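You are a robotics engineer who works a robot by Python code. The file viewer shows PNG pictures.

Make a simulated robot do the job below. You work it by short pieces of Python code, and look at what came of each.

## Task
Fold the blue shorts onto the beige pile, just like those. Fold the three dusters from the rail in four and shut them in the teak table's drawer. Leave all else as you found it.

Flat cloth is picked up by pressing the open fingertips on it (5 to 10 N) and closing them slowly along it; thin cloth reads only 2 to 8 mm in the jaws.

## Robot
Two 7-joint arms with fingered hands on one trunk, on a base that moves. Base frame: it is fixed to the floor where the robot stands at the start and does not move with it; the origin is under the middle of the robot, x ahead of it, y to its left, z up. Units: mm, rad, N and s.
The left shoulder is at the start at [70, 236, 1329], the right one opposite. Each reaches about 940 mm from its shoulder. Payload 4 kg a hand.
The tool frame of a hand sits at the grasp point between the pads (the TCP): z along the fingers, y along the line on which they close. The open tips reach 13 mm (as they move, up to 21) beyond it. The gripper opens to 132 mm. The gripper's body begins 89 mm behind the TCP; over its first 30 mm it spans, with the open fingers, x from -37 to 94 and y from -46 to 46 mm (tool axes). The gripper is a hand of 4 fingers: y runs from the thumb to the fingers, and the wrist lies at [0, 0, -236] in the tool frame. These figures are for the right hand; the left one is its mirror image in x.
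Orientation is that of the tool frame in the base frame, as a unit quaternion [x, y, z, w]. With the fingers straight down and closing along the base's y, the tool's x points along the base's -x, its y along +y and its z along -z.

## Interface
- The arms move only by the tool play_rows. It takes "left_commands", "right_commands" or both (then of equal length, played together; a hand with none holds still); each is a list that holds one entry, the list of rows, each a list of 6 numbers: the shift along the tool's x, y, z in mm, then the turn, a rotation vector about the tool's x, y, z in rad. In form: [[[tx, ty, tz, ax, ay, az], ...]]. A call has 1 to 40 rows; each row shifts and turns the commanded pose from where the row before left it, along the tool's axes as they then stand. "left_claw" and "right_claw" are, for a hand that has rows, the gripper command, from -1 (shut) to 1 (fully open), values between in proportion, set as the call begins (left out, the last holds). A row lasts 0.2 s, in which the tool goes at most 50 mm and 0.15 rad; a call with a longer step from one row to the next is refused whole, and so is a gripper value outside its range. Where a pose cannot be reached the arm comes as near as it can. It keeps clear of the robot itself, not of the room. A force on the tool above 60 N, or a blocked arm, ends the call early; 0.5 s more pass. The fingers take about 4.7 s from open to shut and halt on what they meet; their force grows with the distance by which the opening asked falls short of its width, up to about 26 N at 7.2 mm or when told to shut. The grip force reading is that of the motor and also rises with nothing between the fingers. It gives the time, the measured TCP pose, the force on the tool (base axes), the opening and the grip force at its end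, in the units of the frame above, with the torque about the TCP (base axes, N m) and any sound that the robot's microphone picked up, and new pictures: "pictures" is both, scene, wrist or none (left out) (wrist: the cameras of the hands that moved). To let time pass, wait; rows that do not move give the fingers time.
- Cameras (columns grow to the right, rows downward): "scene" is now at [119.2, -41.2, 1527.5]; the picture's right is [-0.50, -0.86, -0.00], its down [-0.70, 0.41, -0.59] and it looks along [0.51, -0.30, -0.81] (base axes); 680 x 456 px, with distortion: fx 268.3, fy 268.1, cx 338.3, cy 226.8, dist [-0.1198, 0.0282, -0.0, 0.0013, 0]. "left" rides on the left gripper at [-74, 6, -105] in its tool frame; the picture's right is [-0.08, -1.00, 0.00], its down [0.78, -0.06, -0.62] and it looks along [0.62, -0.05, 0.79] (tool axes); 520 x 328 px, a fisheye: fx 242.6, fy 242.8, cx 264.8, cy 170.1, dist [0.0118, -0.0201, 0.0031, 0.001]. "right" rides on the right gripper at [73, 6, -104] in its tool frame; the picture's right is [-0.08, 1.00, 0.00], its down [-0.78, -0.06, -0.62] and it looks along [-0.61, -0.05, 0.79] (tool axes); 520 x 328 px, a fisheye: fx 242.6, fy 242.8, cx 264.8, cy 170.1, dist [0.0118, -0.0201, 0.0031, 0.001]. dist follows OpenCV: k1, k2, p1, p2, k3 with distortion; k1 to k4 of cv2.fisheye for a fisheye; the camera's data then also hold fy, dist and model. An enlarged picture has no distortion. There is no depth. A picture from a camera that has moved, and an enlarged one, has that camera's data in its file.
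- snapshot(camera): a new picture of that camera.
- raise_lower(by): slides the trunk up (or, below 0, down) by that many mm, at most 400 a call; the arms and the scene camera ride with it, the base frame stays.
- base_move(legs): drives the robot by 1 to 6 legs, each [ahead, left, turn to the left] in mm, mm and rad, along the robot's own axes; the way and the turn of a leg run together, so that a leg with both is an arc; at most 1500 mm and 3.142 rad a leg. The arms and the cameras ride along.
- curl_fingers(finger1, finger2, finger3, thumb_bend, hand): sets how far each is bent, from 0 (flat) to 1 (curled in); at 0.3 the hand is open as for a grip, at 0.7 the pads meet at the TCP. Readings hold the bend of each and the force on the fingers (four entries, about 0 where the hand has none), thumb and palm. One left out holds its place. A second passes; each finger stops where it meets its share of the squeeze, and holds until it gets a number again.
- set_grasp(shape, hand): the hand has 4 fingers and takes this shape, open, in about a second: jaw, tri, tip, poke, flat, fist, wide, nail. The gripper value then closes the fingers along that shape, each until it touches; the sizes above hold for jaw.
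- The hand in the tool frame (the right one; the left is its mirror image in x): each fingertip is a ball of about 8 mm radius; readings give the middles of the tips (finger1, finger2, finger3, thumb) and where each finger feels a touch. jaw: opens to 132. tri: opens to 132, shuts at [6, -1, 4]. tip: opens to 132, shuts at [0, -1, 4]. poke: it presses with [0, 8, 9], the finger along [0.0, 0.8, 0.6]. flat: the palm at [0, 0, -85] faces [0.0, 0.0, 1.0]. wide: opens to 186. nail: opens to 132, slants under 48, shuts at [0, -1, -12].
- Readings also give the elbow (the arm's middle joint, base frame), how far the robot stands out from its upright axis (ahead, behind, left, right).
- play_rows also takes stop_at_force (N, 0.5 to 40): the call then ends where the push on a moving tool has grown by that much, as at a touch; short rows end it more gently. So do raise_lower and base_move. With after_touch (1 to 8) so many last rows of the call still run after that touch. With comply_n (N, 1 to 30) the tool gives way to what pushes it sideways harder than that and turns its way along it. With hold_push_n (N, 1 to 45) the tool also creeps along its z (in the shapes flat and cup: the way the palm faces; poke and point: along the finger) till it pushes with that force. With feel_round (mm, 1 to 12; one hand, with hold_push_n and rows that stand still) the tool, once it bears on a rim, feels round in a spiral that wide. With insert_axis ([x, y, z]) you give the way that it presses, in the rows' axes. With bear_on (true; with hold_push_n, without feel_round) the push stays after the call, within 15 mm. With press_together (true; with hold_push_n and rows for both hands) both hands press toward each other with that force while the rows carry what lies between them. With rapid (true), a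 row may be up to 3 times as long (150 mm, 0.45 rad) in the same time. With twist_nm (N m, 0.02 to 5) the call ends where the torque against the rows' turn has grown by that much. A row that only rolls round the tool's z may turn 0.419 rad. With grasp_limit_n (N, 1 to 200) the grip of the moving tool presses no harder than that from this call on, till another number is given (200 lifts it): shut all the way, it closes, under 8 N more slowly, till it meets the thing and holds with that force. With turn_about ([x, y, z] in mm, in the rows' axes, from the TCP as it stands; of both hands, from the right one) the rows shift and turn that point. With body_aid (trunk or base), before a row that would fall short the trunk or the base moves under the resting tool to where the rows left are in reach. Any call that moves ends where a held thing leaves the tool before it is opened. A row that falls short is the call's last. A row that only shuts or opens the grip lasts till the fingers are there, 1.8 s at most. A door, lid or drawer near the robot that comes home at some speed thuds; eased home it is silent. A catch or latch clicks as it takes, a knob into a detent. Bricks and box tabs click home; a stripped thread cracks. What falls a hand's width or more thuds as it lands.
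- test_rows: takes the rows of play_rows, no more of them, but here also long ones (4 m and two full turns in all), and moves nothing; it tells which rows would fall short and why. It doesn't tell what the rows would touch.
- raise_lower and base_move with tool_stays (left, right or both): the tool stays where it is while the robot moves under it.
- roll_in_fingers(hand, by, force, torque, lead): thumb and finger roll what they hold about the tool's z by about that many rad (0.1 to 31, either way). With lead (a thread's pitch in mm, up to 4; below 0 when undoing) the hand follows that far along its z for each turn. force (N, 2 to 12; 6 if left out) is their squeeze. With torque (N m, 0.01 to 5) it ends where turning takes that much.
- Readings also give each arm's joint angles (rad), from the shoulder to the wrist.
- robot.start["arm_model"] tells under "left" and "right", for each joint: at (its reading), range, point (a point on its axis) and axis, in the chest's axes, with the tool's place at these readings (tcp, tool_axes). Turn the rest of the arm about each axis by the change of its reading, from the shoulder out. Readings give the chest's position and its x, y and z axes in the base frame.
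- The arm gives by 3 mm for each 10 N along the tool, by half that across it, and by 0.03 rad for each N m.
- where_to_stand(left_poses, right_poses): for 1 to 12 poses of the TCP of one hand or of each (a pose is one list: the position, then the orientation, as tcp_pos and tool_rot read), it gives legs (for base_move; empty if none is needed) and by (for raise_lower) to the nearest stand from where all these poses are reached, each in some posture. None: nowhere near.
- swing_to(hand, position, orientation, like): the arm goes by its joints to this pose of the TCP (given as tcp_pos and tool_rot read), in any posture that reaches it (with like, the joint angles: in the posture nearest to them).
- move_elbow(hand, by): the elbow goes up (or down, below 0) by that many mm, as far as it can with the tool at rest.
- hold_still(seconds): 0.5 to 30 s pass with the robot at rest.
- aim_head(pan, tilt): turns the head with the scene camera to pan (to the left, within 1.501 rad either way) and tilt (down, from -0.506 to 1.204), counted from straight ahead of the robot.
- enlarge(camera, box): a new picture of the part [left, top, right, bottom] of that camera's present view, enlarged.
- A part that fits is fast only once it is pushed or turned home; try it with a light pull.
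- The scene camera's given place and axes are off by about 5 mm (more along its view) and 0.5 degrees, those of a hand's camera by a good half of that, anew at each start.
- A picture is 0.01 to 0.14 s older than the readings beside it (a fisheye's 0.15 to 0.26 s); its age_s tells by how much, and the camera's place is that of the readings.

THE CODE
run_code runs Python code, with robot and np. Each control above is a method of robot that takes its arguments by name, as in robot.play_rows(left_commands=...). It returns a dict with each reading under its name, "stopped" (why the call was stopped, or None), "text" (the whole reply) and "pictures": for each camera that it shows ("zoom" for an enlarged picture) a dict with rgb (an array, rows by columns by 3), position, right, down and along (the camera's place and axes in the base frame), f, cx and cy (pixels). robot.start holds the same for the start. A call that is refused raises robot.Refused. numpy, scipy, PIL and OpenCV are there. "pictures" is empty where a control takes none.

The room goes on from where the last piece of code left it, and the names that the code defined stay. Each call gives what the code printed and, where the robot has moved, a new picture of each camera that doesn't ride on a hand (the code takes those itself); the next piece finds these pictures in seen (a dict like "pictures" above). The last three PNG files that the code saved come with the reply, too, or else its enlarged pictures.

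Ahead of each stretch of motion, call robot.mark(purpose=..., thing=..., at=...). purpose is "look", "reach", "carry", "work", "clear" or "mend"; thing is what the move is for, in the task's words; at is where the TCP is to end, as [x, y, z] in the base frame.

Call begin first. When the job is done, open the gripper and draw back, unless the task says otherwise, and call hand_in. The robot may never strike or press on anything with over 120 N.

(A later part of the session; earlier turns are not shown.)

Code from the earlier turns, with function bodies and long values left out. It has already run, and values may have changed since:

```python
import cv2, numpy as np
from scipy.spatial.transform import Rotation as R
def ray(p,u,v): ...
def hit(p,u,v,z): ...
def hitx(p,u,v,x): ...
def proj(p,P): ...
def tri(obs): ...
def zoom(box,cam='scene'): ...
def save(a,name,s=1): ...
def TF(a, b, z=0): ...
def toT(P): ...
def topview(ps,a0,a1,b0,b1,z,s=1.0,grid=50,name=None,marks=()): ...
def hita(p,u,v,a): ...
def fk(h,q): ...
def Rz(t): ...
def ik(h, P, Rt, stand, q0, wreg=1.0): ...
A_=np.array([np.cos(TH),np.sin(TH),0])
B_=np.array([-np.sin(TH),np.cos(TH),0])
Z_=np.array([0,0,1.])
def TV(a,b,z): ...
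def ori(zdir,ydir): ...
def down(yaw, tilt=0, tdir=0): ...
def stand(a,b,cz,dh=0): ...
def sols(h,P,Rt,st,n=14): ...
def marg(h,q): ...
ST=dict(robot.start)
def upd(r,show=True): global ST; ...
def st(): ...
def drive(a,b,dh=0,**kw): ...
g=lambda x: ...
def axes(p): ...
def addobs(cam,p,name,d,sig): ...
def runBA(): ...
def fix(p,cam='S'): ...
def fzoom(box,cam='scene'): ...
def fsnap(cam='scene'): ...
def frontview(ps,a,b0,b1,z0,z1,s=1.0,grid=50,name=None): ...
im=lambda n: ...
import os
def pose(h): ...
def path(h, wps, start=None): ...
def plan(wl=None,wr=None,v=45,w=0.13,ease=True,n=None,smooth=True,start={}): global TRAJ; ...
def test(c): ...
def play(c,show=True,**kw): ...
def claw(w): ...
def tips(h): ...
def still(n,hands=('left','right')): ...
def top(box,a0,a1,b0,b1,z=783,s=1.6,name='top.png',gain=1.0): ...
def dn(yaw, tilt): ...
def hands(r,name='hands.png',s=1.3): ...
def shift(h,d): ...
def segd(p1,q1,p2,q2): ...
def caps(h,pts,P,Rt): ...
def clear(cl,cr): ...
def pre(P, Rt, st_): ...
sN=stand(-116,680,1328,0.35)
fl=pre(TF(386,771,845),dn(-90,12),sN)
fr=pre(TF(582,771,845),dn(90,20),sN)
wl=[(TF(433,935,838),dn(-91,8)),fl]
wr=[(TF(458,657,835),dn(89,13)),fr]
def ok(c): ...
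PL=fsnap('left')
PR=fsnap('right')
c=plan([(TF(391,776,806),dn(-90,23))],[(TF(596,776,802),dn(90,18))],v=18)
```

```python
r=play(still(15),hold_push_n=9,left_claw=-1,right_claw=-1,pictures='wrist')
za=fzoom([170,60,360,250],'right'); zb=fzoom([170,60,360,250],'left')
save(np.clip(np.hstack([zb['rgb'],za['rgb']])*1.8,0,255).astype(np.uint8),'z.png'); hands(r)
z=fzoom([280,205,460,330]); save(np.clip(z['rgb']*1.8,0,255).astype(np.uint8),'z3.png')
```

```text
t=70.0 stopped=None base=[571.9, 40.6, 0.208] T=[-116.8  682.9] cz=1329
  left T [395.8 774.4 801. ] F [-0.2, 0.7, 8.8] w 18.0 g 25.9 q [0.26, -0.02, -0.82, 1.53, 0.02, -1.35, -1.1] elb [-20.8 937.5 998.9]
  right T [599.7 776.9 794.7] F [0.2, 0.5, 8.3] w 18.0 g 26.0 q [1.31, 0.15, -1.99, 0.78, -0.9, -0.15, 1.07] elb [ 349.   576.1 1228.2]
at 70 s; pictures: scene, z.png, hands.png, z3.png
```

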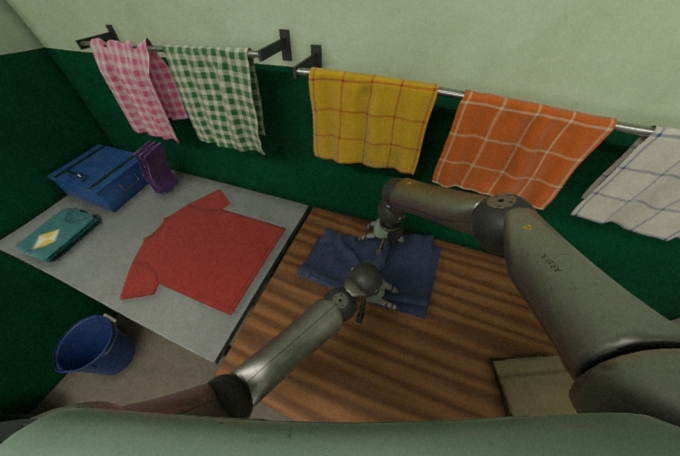

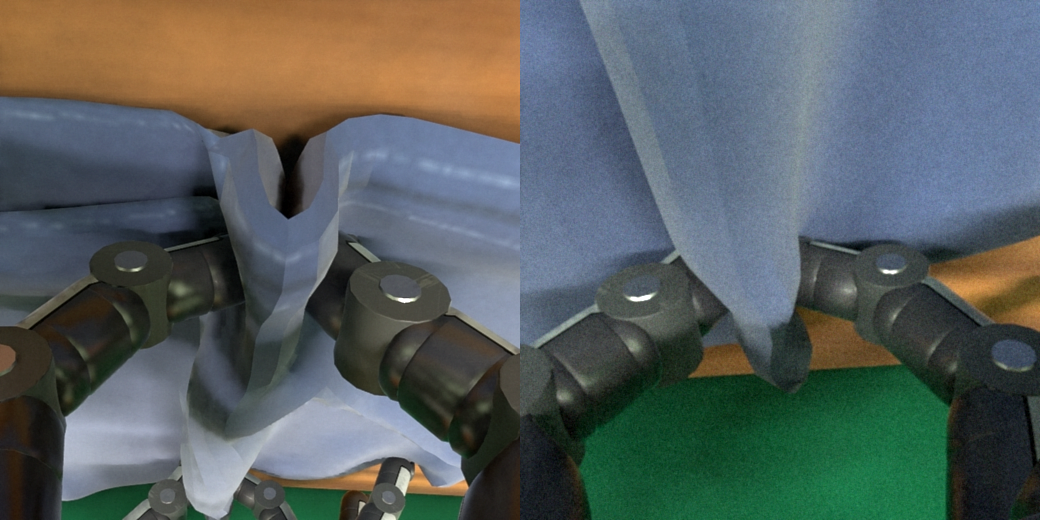

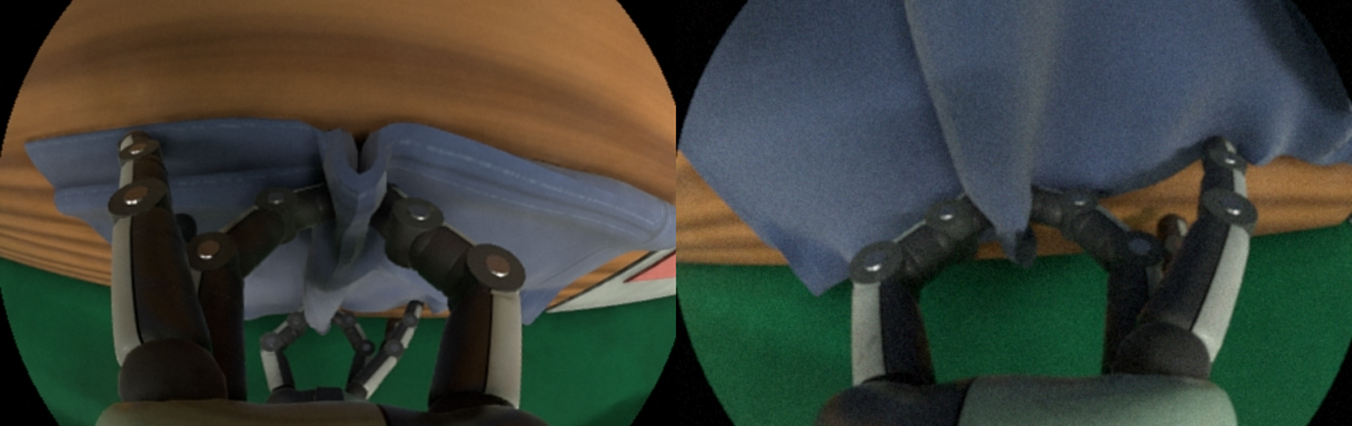

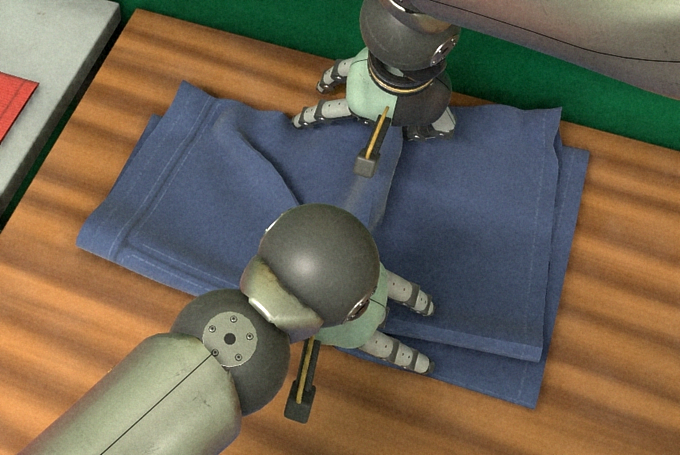

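```python
topview([fsnap(),z],300,720,500,1100,786,1.6,name='top0.png')
robot.mark(purpose='carry',thing='blue shorts',at=TF(106,164,830).tolist())
c=plan([shift('left',TV(-10,0,60))],[shift('right',TV(-10,0,60))],v=14)
if ok(c):
    r=play(c,pictures='wrist'); hands(r)
    z=fzoom([280,190,460,330]); save(np.clip(z['rgb']*1.8,0,255).astype(np.uint8),'z3.png')
```

```text
7 rows: every row is in reach
t=71.8 stopped=None base=[571.9, 40.6, 0.208] T=[-116.8  682.9] cz=1329
  left T [385.3 774.4 855.8] F [0.6, 0.6, 0.0] w 17.7 g 25.7 q [0.26, 0.0, -0.83, 1.69, 0.01, -1.51, -1.08] elb [ -19.4  942.6 1000. ]
  right T [589.8 776.5 849.9] F [0.2, 0.0, -0.8] w 18.0 g 26.4 q [1.41, 0.24, -1.92, 1.01, -1.03, -0.22, 1.15] elb [ 365.2  548.  1264.9]
at 72 s; pictures: scene, top0.png, hands.png, z3.png
```

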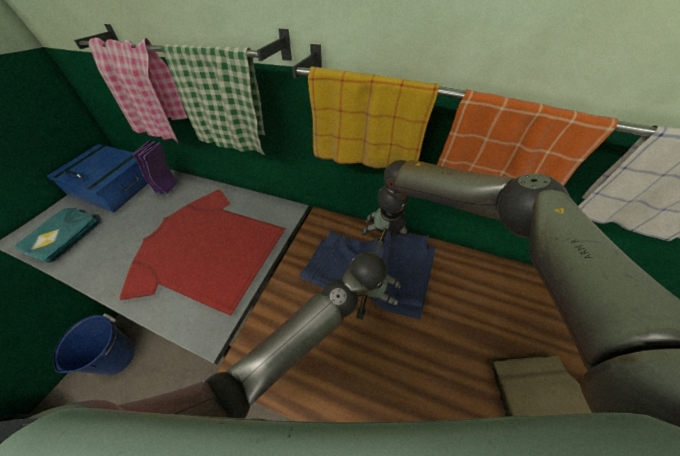

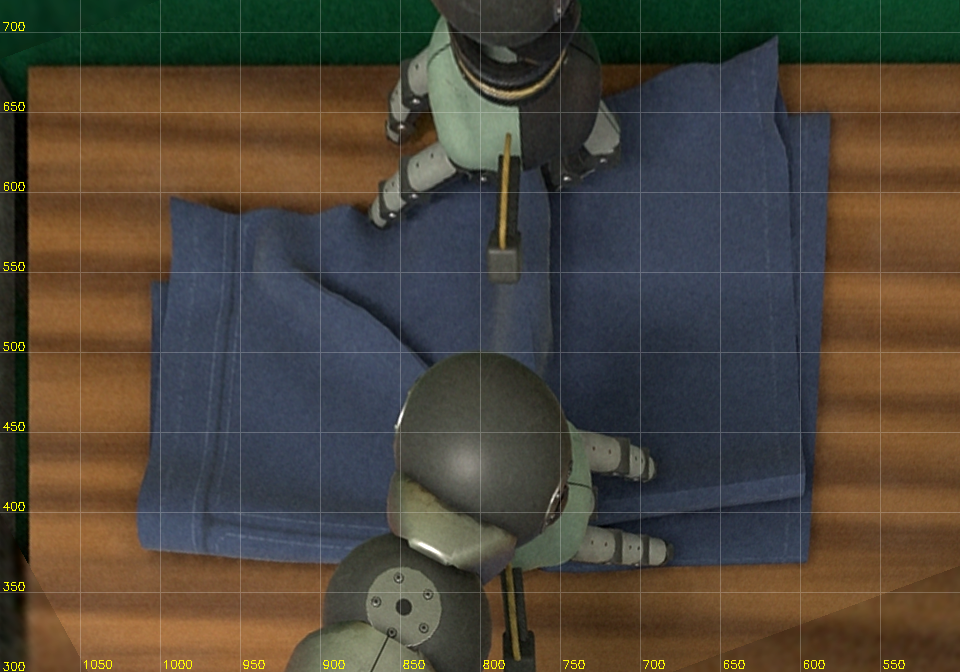

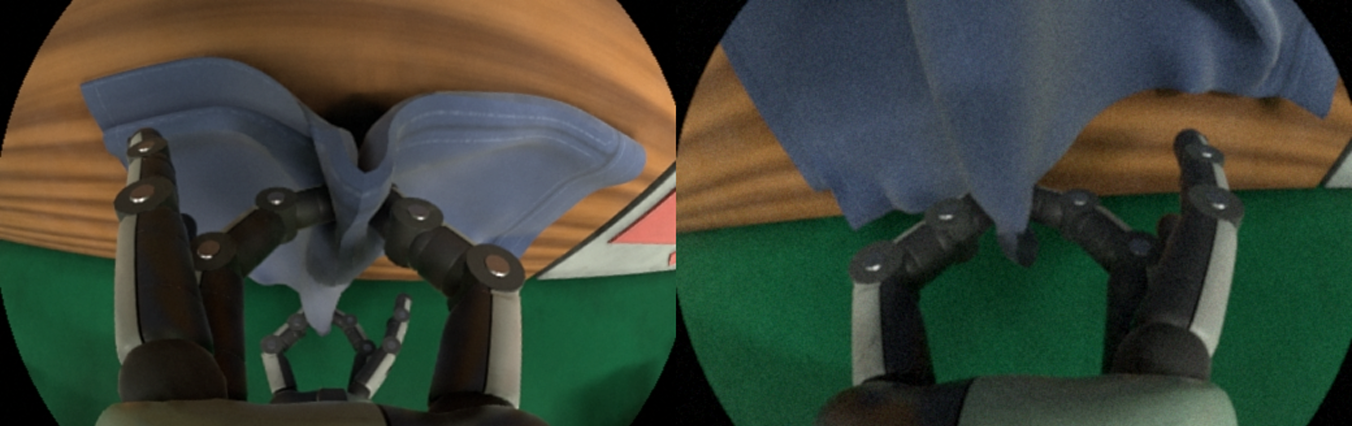

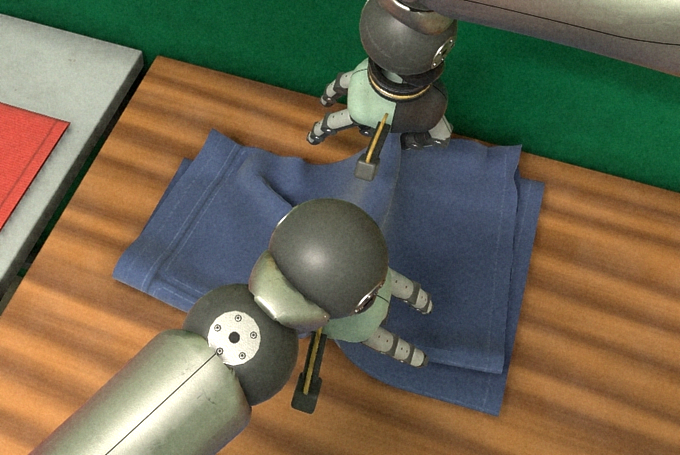

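```python
pL,RL=pose('left'); pR,RR=pose('right')
M0=(pL+pR)/2; GL=(pL-M0,RL); GR=(pR-M0,RR)
def pair(M,psi,roll=0,unlean=0):
    # psi: turn about vertical (deg); roll: lean about the fold line (deg, + = fingers toward the waist side)
    Rr=Rz(np.radians(psi))@R.from_rotvec(A_*np.radians(roll)).as_matrix()
    U=R.from_rotvec(B_*np.radians(unlean)).as_matrix()
    return (M+Rr@GL[0],Rr@U@GL[1]),(M+Rr@GR[0],Rr@U@GR[1])
print(toT(M0), np.round(pair(M0,0,20)[0][1][:,2]@B_,2), np.round(pair(M0,0,0,10)[0][1][:,2]@A_,2), np.round(RL[:,2]@A_,2))
def pplan(ws,**k): 
    w=[pair(*x) for x in ws]; return plan([x[0] for x in w],[x[1] for x in w],**k)
for Mz,Ma,Mb,psi in ((1075,370,800,-30),(1075,370,800,-50),(1075,420,780,-50),(945,370,800,-50)):
    c=pplan([(TF(440,778,min(Mz,960)-20),-3),(TF(400,790,Mz-10),-12),(TF(Ma,Mb,Mz),psi)],v=35,w=0.1); print(Mz,Ma,psi,end=' '); ok(c)
```

```text
[487.5 775.5 852.8] 0.32 0.23 0.39
1075 370 -30 12 rows: every row is in reach
1075 370 -50 16 rows: every row is in reach
1075 420 -50 16 rows: every row is in reach
945 370 -50 13 rows: every row is in reach
at 72 s; pictures: scene
```

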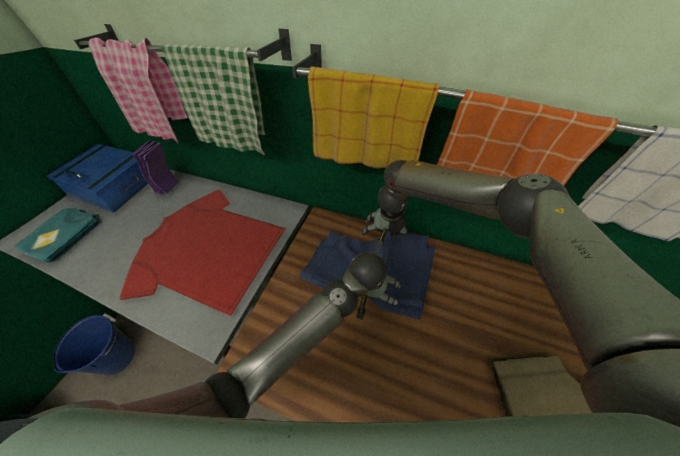

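```python
uP=TV(0.357,-0.934,0); nP=TV(0.934,0.357,0); PF=TF(57,293,0)
sP=stand(-220,290,1328,0.0)
Mfin=PF+uP*140
def vp(M,psi,roll,unl): return [pre(*x,sP) for x in pair(M,psi,roll,unl)]
lift=[pair(TF(455,778,940),-2),pair(TF(430,795,1060),-12),vp(Mfin+nP*265+[0,0,1085],-69,0,5)]
lay=[vp(Mfin+nP*130+[0,0,920],-69,10,8),vp(Mfin+nP*15+[0,0,835],-69,30,10)]
print([toT(x[0]) for x in lift[-1]])
c=plan([x[0] for x in lift+lay],[x[1] for x in lift+lay],v=45,w=0.13); ok(c)
c=plan([x[0] for x in lift],[x[1] for x in lift],v=30,w=0.08); ok(c)
```

```text
[array([ 366.4,  925.1, 1088. ]), array([ 502.1,  772.3, 1082.1])]
24 rows: left hand would fall short: row 24 (row 24: the arm would meet the robot's body; short by 15.0 mm and 0.035 rad; another posture of the arm reaches the last pose; with body_aid the robot looks for a place from which the rows are in reach)
18 rows: every row is in reach
at 72 s; pictures: scene
```

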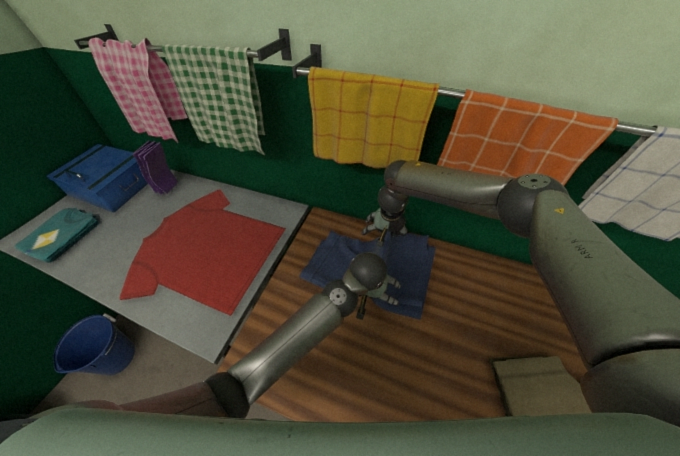

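```python
sP=stand(-300,240,1328,0.0)
lift=[pair(TF(450,778,940),-2),pair(TF(410,785,1050),-10),pair(TF(385,790,1085),-30)]
lay=[vp(Mfin+nP*265+[0,0,1075],-69,0,5),vp(Mfin+nP*130+[0,0,920],-69,10,8),vp(Mfin+nP*15+[0,0,835],-69,30,10)]
c=plan([x[0] for x in lift+lay],[x[1] for x in lift+lay],v=45,w=0.13); g1=ok(c)
c=plan([x[0] for x in lift],[x[1] for x in lift],v=26,w=0.08)
if ok(c) and g1:
    r=play(c,pictures='wrist'); hands(r)
    z=fzoom([250,170,470,340]); save(np.clip(z['rgb']*1.8,0,255).astype(np.uint8),'z3.png')
```

```text
27 rows: every row is in reach
15 rows: every row is in reach
t=78.0 stopped=None base=[571.9, 40.6, 0.208] T=[-116.8  682.9] cz=1329
  left T [ 295.5  840.8 1087.7] F [0.0, 0.2, -0.8] w 16.8 g 25.9 q [1.9, 0.51, -1.74, 2.26, -1.13, -0.1, 0.89] elb [ 104.3 1165.3 1425.9]
  right T [ 474.5  740.4 1082.1] F [0.1, -0.1, -1.3] w 15.9 g 26.2 q [2.1, 0.26, -2.16, 1.73, -1.27, 0.2, 2.24] elb [ 335.7  527.5 1489.1]
at 79 s; pictures: scene, hands.png, z3.png
```

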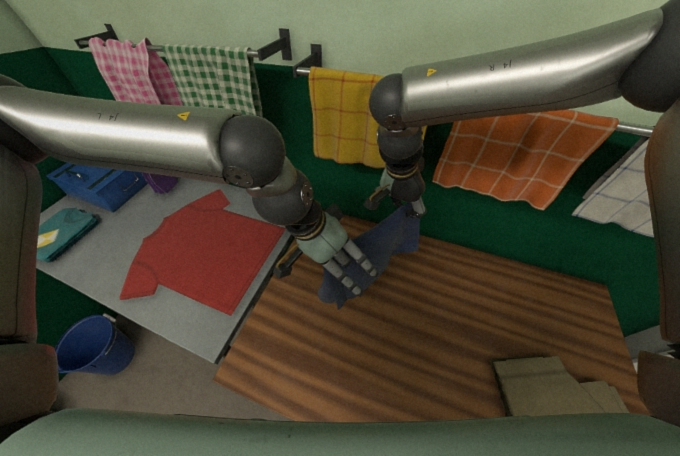

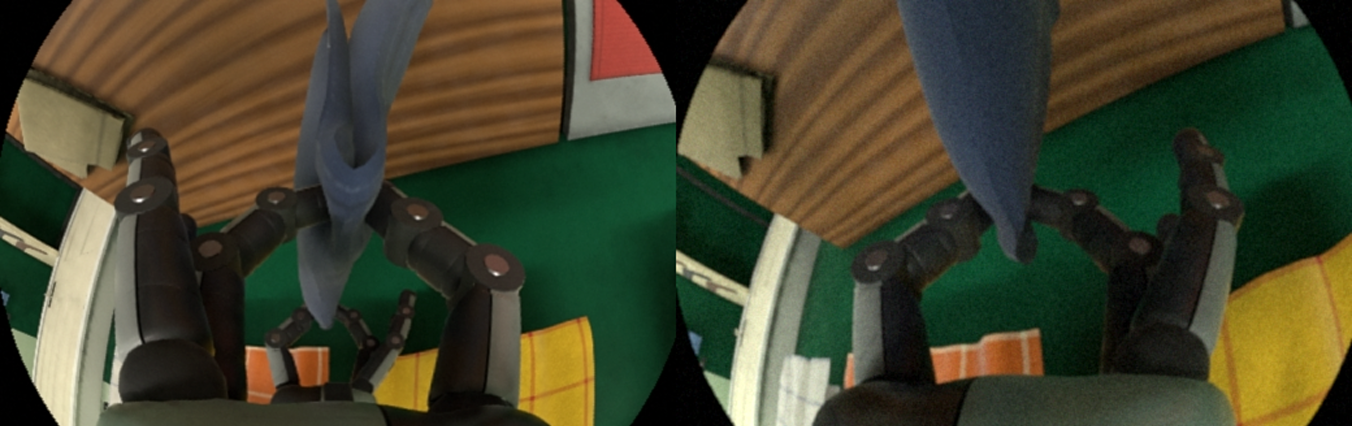

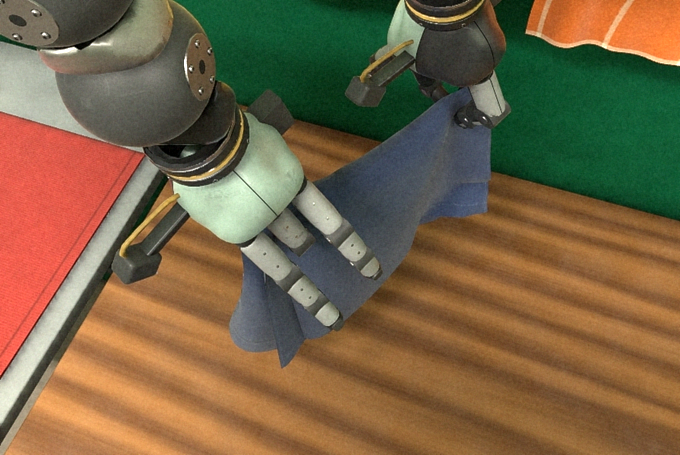

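```python
r=drive(-300,240,0.0)
c=pplan([(Mfin+nP*262+[0,0,1085],-69,0,4)],v=22,w=0.07)
if ok(c):
    r=play(c,pictures='both'); hands(r)
    z=fzoom([230,180,450,380]); save(np.clip(z['rgb']*1.8,0,255).astype(np.uint8),'z3.png')
```

```text
t=84.4 stopped=None base=[325.1, -374.6, -0.151] T=[-302.4  237. ] cz=1329
  left T [ 137.4  245.3 1088. ] F [0.2, 0.3, -0.7] w 16.2 g 25.9 q [1.9, 0.51, -1.74, 2.26, -1.13, -0.1, 0.89] elb [  70.6  616.2 1426.9]
  right T [ 270.8   89.2 1082.3] F [0.4, -0.3, -1.3] w 15.6 g 25.9 q [2.1, 0.26, -2.16, 1.73, -1.27, 0.2, 2.24] elb [  68.6  -62.  1489. ]
12 rows: every row is in reach
t=88.3 stopped=None base=[325.1, -374.6, -0.151] T=[-302.4  237. ] cz=1329
  left T [ 315.1  351.5 1087.6] F [0.3, 0.1, -0.9] w 15.6 g 26.5 q [1.88, 0.59, -1.88, 1.59, -1.08, 0.31, -0.13] elb [  60.9  641.9 1413.9]
  right T [ 389.8  160.  1082. ] F [0.3, -0.1, -1.7] w 15.6 g 26.2 q [1.88, -0.23, -2.41, 0.69, -1.34, 0.66, 2.06] elb [  89.2  103.8 1410. ]
at 89 s; pictures: scene, hands.png, z3.png
```

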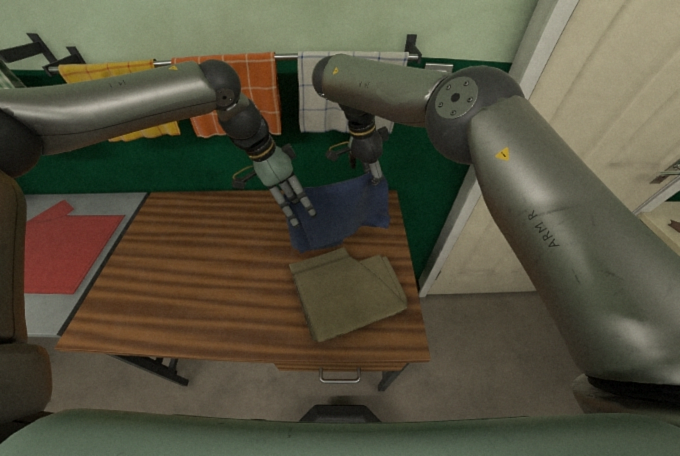

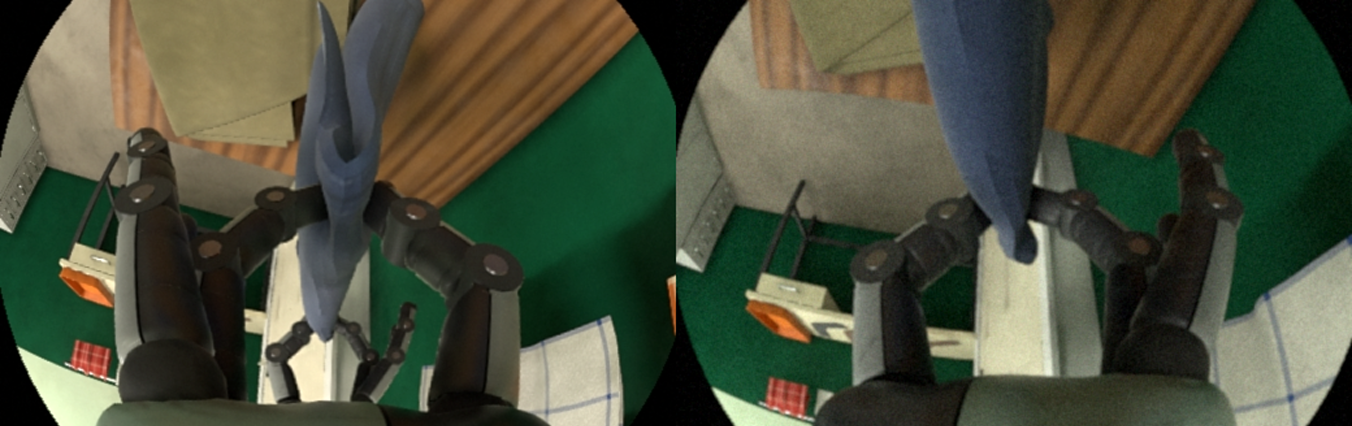

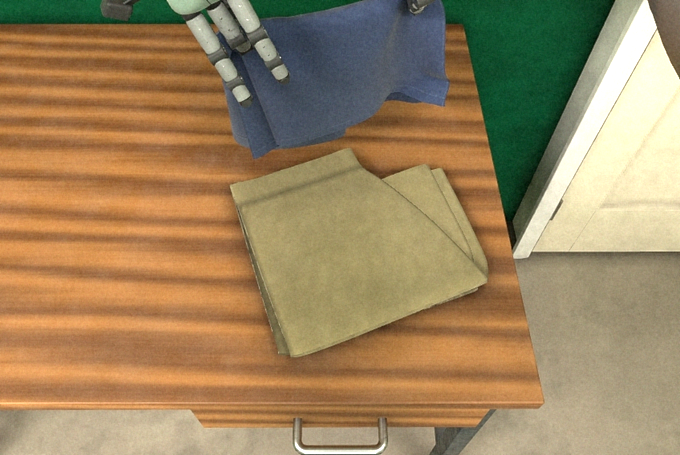

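```python
def planeview(ps,O,ex,ey,x0,x1,y0,y1,s=1.5,grid=50,name=None,gain=1.6):
    H=int((y1-y0)*s);W=int((x1-x0)*s)
    Y,X=np.meshgrid(y1-(np.arange(H)+.5)/s,x0+(np.arange(W)+.5)/s,indexing='ij')
    P=(np.array(O)[None,None]+X[...,None]*ex+Y[...,None]*ey).reshape(-1,3); out=np.zeros((H,W,3),np.uint8)
    for p in ps:
        uv=proj(p,P).reshape(H,W,2).astype(np.float32)
        i_=cv2.remap(np.ascontiguousarray(p['rgb']),uv[...,0],uv[...,1],cv2.INTER_CUBIC); h,w=p['rgb'].shape[:2]
        m=(uv[...,0]>=1)&(uv[...,0]<w-2)&(uv[...,1]>=1)&(uv[...,1]<h-2); out[m]=i_[m]
    out=np.clip(out*float(gain),0,255).astype(np.uint8); ov=out.copy()
    for y in np.arange(np.ceil(y0/grid)*grid,y1,grid): cv2.line(ov,(0,int((y1-y)*s)),(W,int((y1-y)*s)),(255,255,255),1)
    for x in np.arange(np.ceil(x0/grid)*grid,x1,grid): cv2.line(ov,(int((x-x0)*s),0),(int((x-x0)*s),H),(255,255,255),1)
    out=cv2.addWeighted(ov,0.22,out,0.78,0)
    for y in np.arange(np.ceil(y0/grid)*grid,y1,grid): cv2.putText(out,str(int(y)),(2,int((y1-y)*s)-2),cv2.FONT_HERSHEY_SIMPLEX,0.38,(255,255,0),1)
    for x in np.arange(np.ceil(x0/grid)*grid,x1,grid): cv2.putText(out,str(int(x)),(int((x-x0)*s)+2,H-4),cv2.FONT_HERSHEY_SIMPLEX,0.38,(255,255,0),1)
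    if name: save(out,name)
    return out
S=fsnap(); z=fzoom([270,160,420,270]); z2=fzoom([275,235,425,350])
a_=planeview([S,z],PF+nP*255,uP,Z_,-60,380,780,1140,1.4)
b_=planeview([S,z2],PF+[0,0,800],uP,nP,-60,380,-40,320,1.4)
save(np.hstack([a_,b_]),'pv.png')
zb=fzoom([160,0,380,200],'left'); save(np.clip(zb['rgb']*1.6,0,255).astype(np.uint8),'z.png')
```

```text
at 92 s; pictures: pv.png, z.png
```

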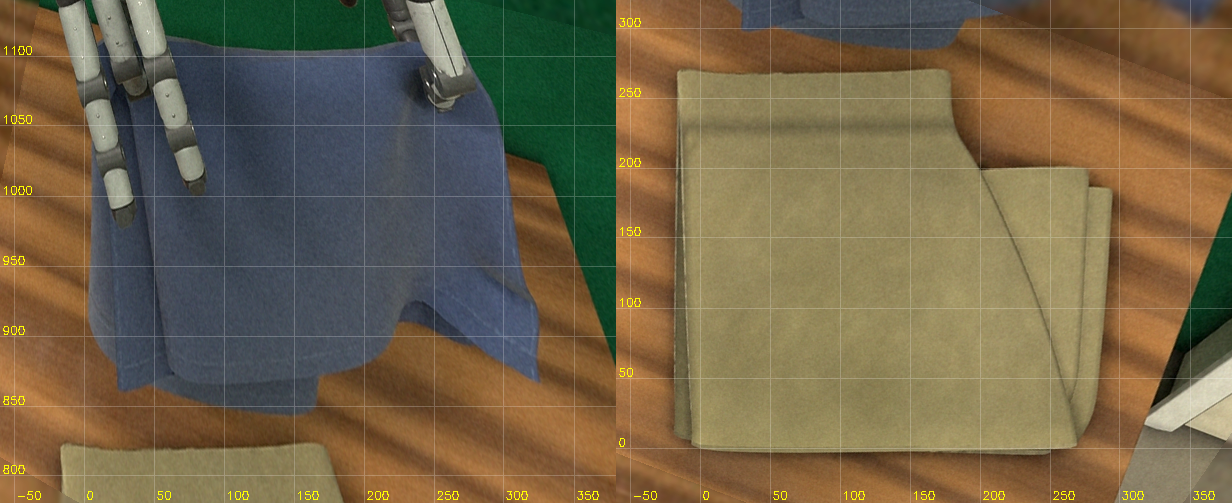

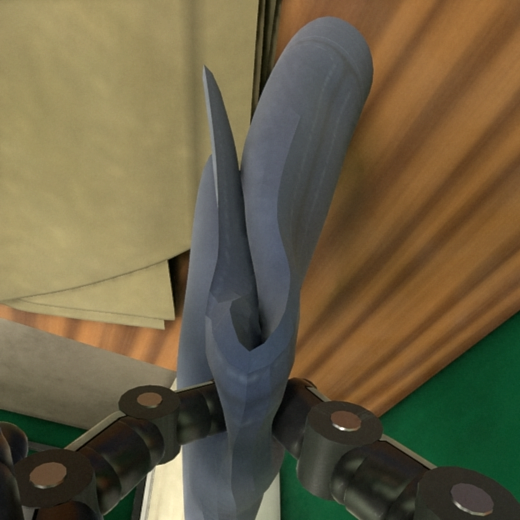

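```python
Mfin=PF+uP*126
ws=[(Mfin+nP*252+[0,0,1050],-69,0,4),(Mfin+nP*205+[0,0,1005],-69,2,4),(Mfin+nP*178+[0,0,985],-69,4,5),(Mfin+nP*113+[0,0,920],-69,12,6),(Mfin+nP*72+[0,0,876],-69,20,7)]
c=pplan(ws,v=16,w=0.07)
if ok(c):
    r=play(c,pictures='both'); hands(r)
    S=fsnap(); z2=fzoom([265,225,435,360])
    planeview([S,z2],PF+[0,0,810],uP,nP,-80,380,-60,340,2.0,name='pv.png')
```

```text
21 rows: every row is in reach
t=97.4 stopped=None base=[325.1, -374.6, -0.151] T=[-302.4  237. ] cz=1329
  left T [129.5 296.7 879.7] F [0.6, -0.2, 0.5] w 15.3 g 25.9 q [1.52, 0.4, -2.11, 2.15, -0.99, -0.77, 0.37] elb [  96.4  582.5 1297.3]
  right T [206.7 108.  873.7] F [0.5, -0.2, -0.3] w 15.0 g 26.2 q [1.55, 0.44, -2.09, 1.93, -1.09, -0.59, 2.69] elb [  89.  -121.6 1306.9]
at 97 s; pictures: scene, hands.png, pv.png
```

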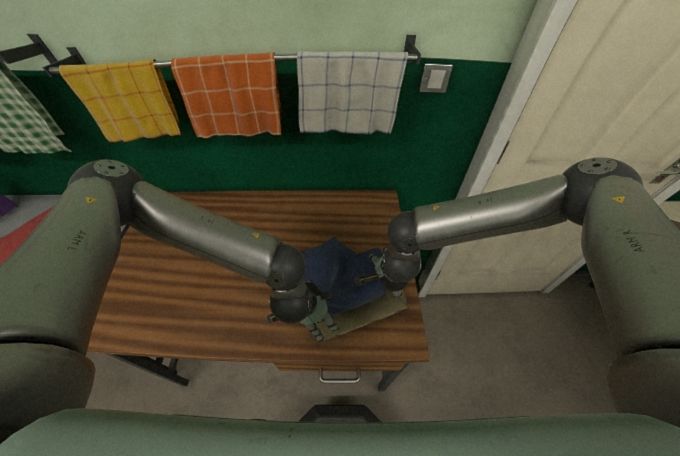

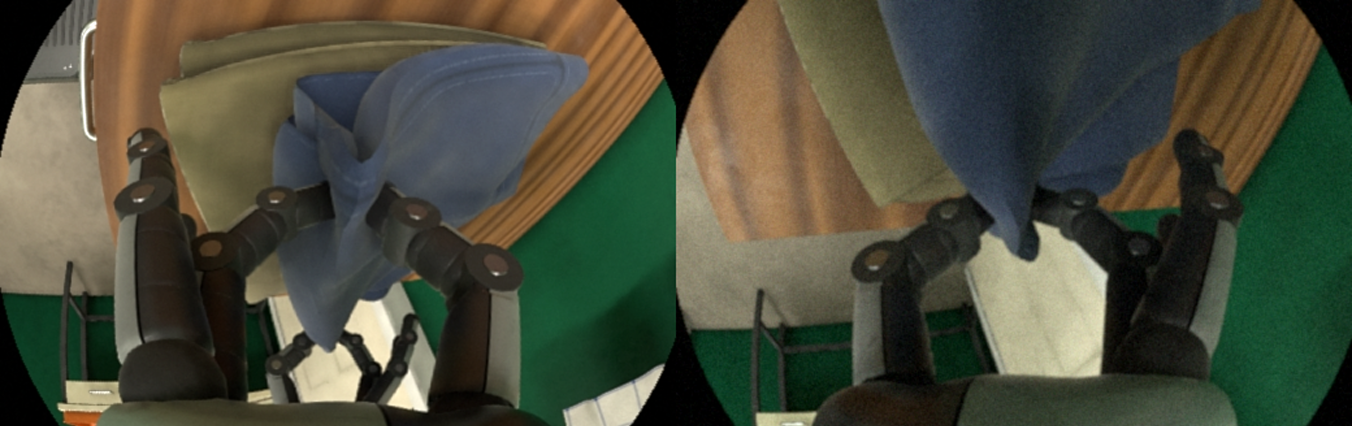

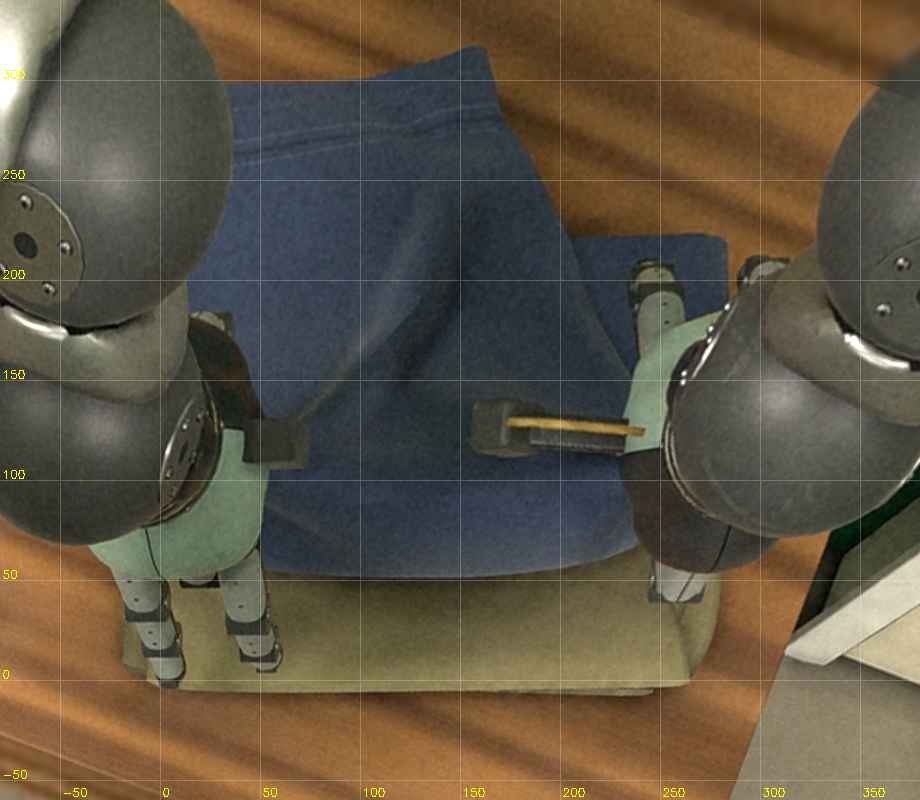

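```python
zb=fzoom([180,20,460,230],'left'); za=fzoom([150,0,420,200],'right'); save(np.clip(np.hstack([zb['rgb'],za['rgb']])*1.7,0,255).astype(np.uint8),'z.png')
```

```text
at 97 s; pictures: z.png
```

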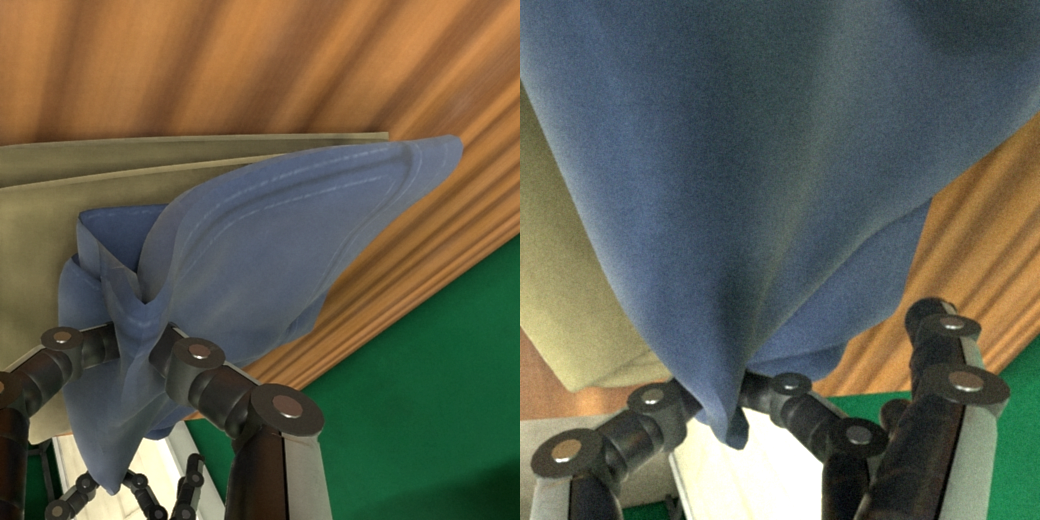

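```python
ws=[(Mfin+nP*48+[0,0,852],-69,25,8),(Mfin+nP*27+[0,0,838],-69,27,9)]
c=pplan(ws,v=10,w=0.06)
if ok(c):
    r=play(c,pictures='both'); hands(r); print(tips('left'),tips('right'))
    S=fsnap(); z2=fzoom([265,225,435,360])
    planeview([S,z2],PF+[0,0,815],uP,nP,-80,380,-60,340,2.0,name='pv.png')
```

```text
8 rows: every row is in reach
t=99.5 stopped=None base=[325.1, -374.6, -0.151] T=[-302.4  237. ] cz=1329
  left T [ 88.8 278.9 840.7] F [0.5, 0.2, 2.2] w 14.4 g 26.3 q [1.36, 0.16, -2.16, 2.09, -1.26, -0.99, 0.73] elb [ 103.1  502.5 1241.1]
  right T [166.3  89.3 835.8] F [0.5, 0.0, 0.7] w 15.0 g 25.9 q [1.38, 0.61, -2.11, 2.05, -0.85, -0.9, 2.48] elb [  55.5 -175.7 1258. ]
[[ 14.7 274.4 796.4]
 [ 84.2 276.7 836.5]
 [ 32.  231.9 806.8]
 [103.  283.  845.2]] [[225.6 135.1 864.4]
 [172.7  91.7 838.3]
 [239.4  92.3 870.6]
 [154.7  84.9 826.8]]
at 100 s; pictures: scene, hands.png, pv.png
```

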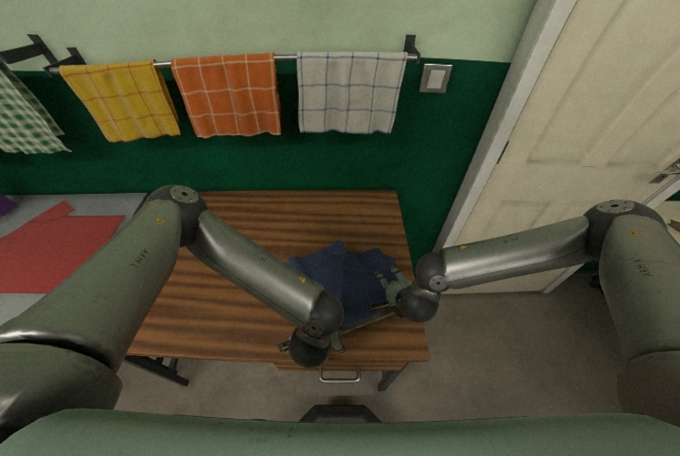

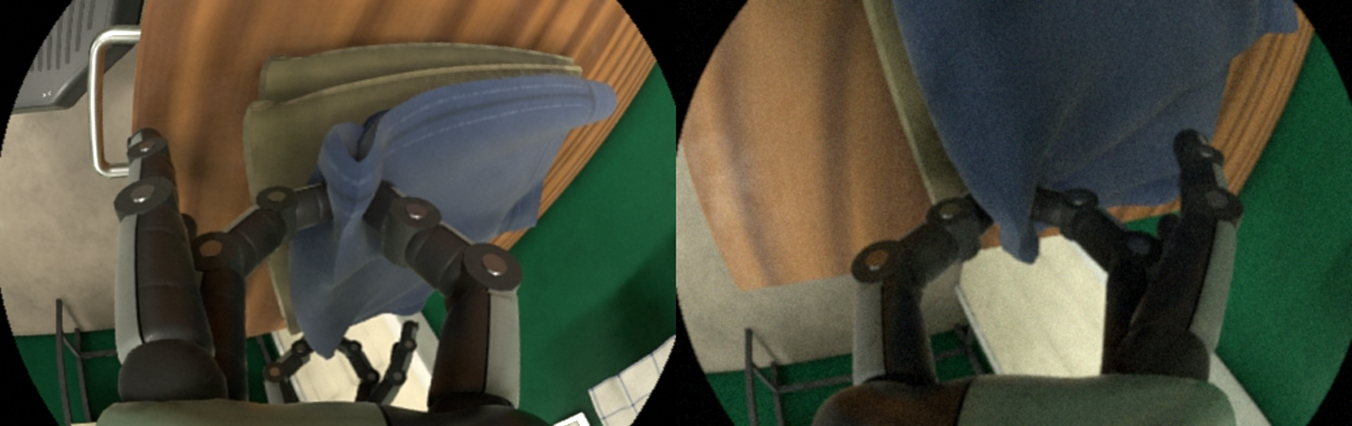

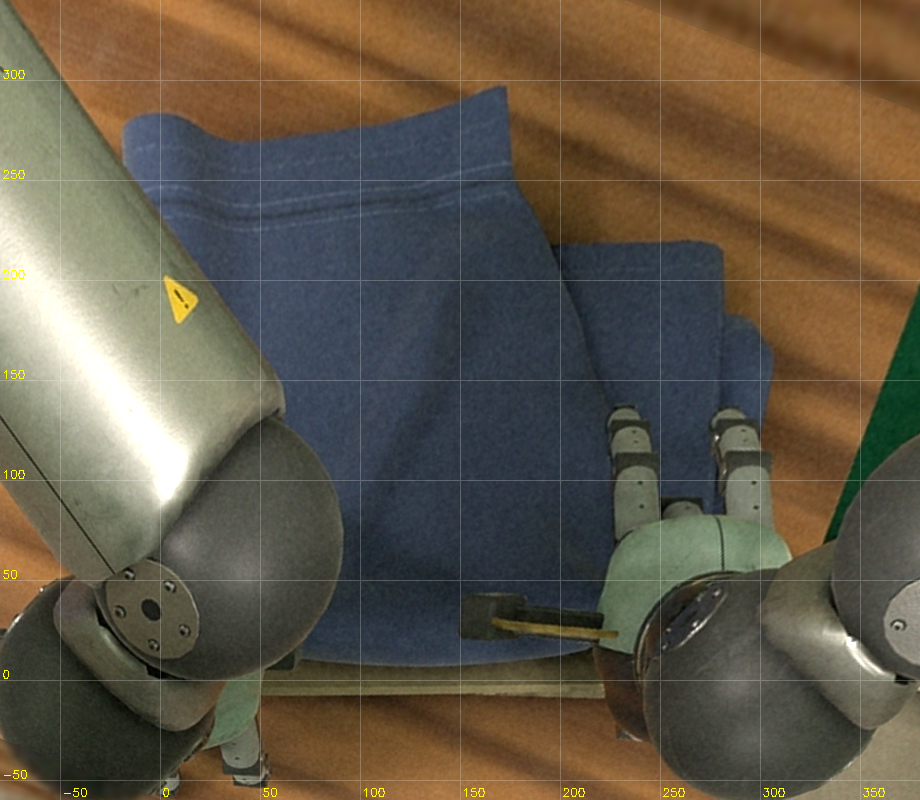

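```python
robot.mark(purpose='clear',thing='blue shorts',at=TF(20,40,950).tolist())
r=play(still(5),left_claw=claw(44),right_claw=claw(44),show=False)
def rel(h,*ds):
    p,Rm=pose(h); return [(p+np.array(d),Rm) for d in ds]
d1=-nP*26+Z_*17; d2=-nP*62+Z_*60
wl=rel('left',d1,d2)+[(TF(0,440,960),down(-170,20,0))]
wr=rel('right',d1,d2)+[(TF(40,10,950),down(45,25,0))]
c=plan(wl,wr,v=24,w=0.1)
if ok(c):
    r=play(c,pictures='both'); hands(r)
    S=fsnap(); z2=fzoom([265,225,435,360])
    planeview([S,z2],PF+[0,0,815],uP,nP,-80,380,-60,340,2.0,name='pv.png')
```

```text
14 rows: left hand would fall short: row 10, 11, 12, 13, 14 (row 10: joint 4, 5 at its end (1 is at the shoulder); short by 17.0 mm and 0.017 rad; the last pose is in reach with the trunk moved by 100.0 mm; with body_aid the robot looks for a place from which the rows are in reach)
at 102 s; pictures: scene
```

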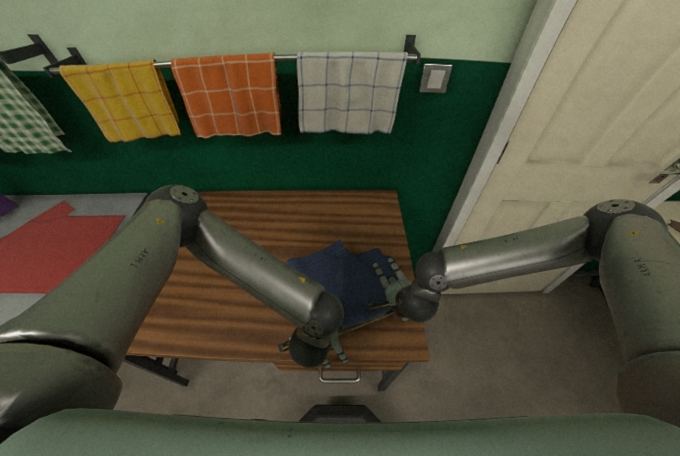

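```python
wl=rel('left',d1,d2)+[(TF(130,470,960),down(-175,15,0))]
wr=rel('right',d1,d2)+[(TF(100,-20,950),down(50,20,0))]
c=plan(wl,wr,v=24,w=0.1)
if ok(c):
    r=play(c,pictures='both'); hands(r)
    S=fsnap(); z2=fzoom([265,225,435,360])
    planeview([S,z2],PF+[0,0,815],uP,nP,-80,380,-60,340,2.0,name='pv.png')
```

```text
16 rows: every row is in reach
t=105.2 stopped=None base=[325.1, -374.6, -0.151] T=[-302.4  237. ] cz=1329
  left T [129.3 470.6 960.5] F [0.4, 0.1, 0.5] w 43.8 g 0.1 q [1.86, 0.89, -2.17, 2.33, -1.12, -0.38, -0.13] elb [   3.2  726.8 1380.1]
  right T [100.7 -19.5 949.6] F [0.7, 0.2, -0.3] w 44.7 g 0.1 q [1.7, 1.07, -2.07, 2.44, -1.16, -0.59, 1.96] elb [ -44.9 -288.1 1338.1]
at 105 s; pictures: scene, hands.png, pv.png
```

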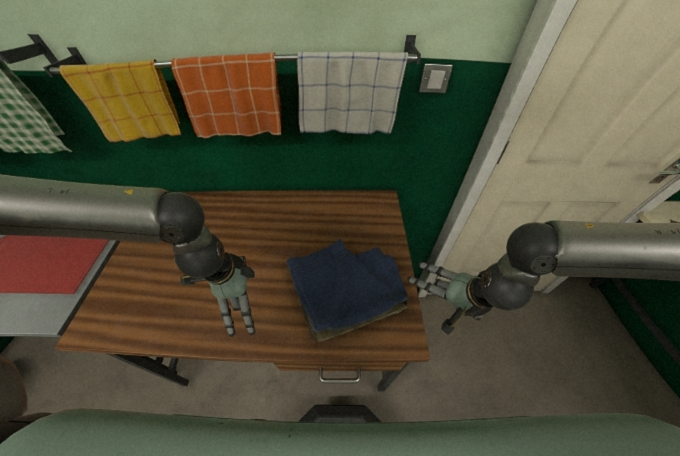

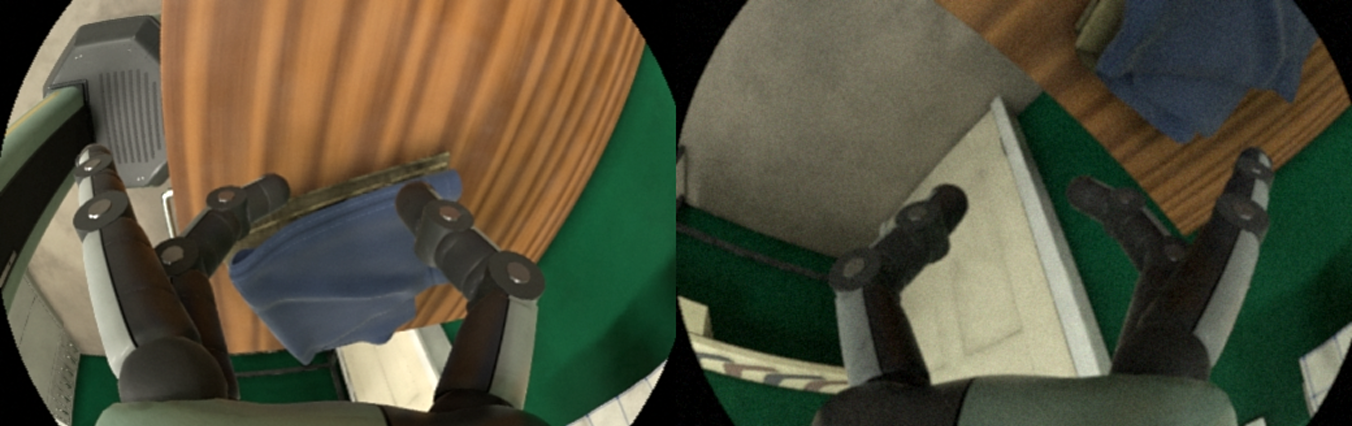

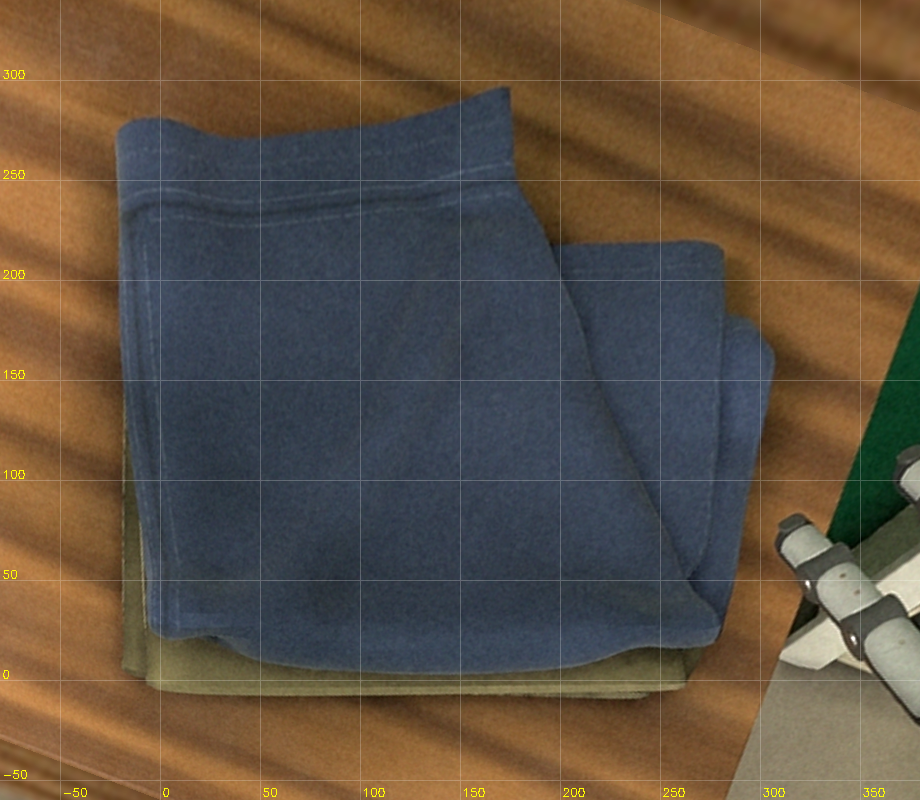

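```python
zb=fzoom([165,110,365,290],'left'); za=fzoom([290,0,500,130],'right'); save(np.clip(np.hstack([zb['rgb'],za['rgb']])*1.9,0,255).astype(np.uint8),'z.png')
z2=fzoom([275,230,425,350]); save(np.clip(z2['rgb']*2.0,0,255).astype(np.uint8),'z2.png')
```

```text
at 105 s; pictures: z.png, z2.png
```

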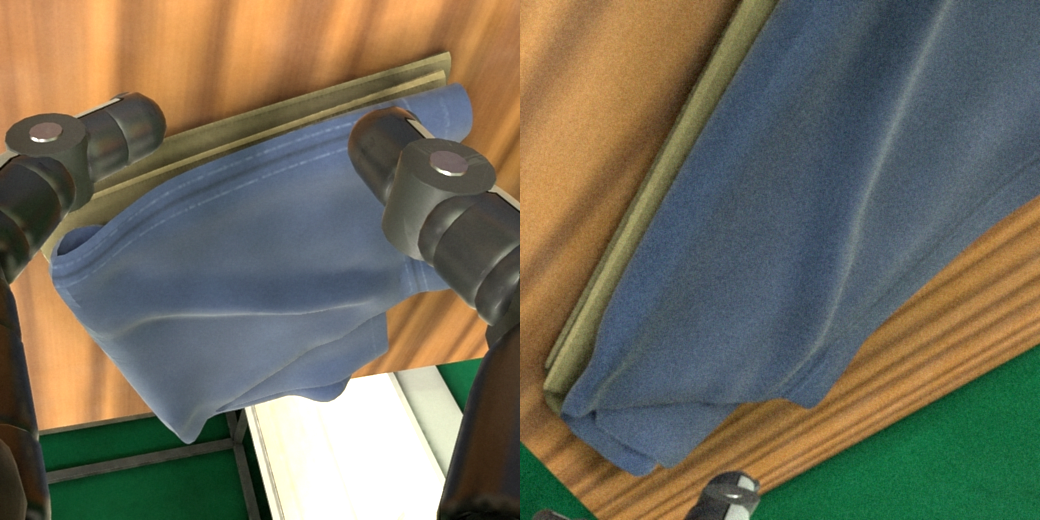

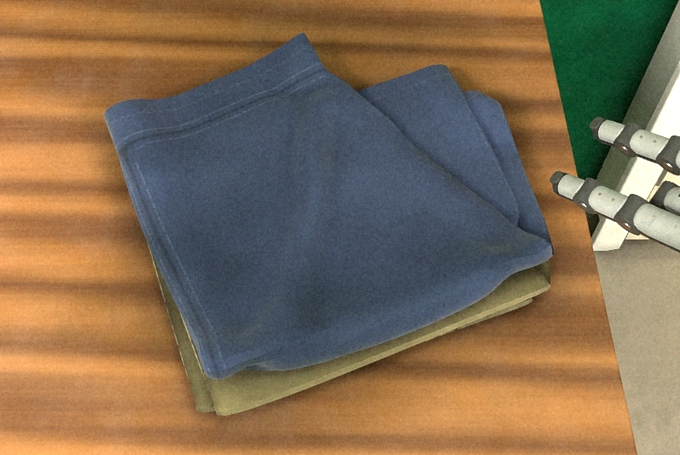

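```python
for nm,o in dict(Lc=[(z2,207,374),(zb,52,268)],Rc=[(z2,553,250),(zb,190,442)],Rc2=[(z2,553,250),(za,43,415)],waist=[(z2,303,33),(zb,470,290)],beigeL=[(z2,218,415),(zb,44,255)],leg=[(z2,443,65),(zb,387,352)],low=[(z2,497,100),(zb,342,400)]).items():
    X,e=tri(o); d=X-PF; print(nm,np.round([d@uP,d@nP,X[2]]),e)
```

```text
Lc [ -6.  17. 841.] [0.3, 0.3]
Rc [274.  18. 829.] [0.9, 0.9]
Rc2 [274.  18. 824.] [1.7, 1.7]
waist [168. 281. 837.] [1.5, 1.5]
beigeL [ -1.   2. 817.] [7.2, 7.2]
leg [284. 222. 806.] [0.5, 0.5]
low [304. 163. 825.] [3.4, 3.4]
at 105 s; pictures: none, as the robot has not moved
```

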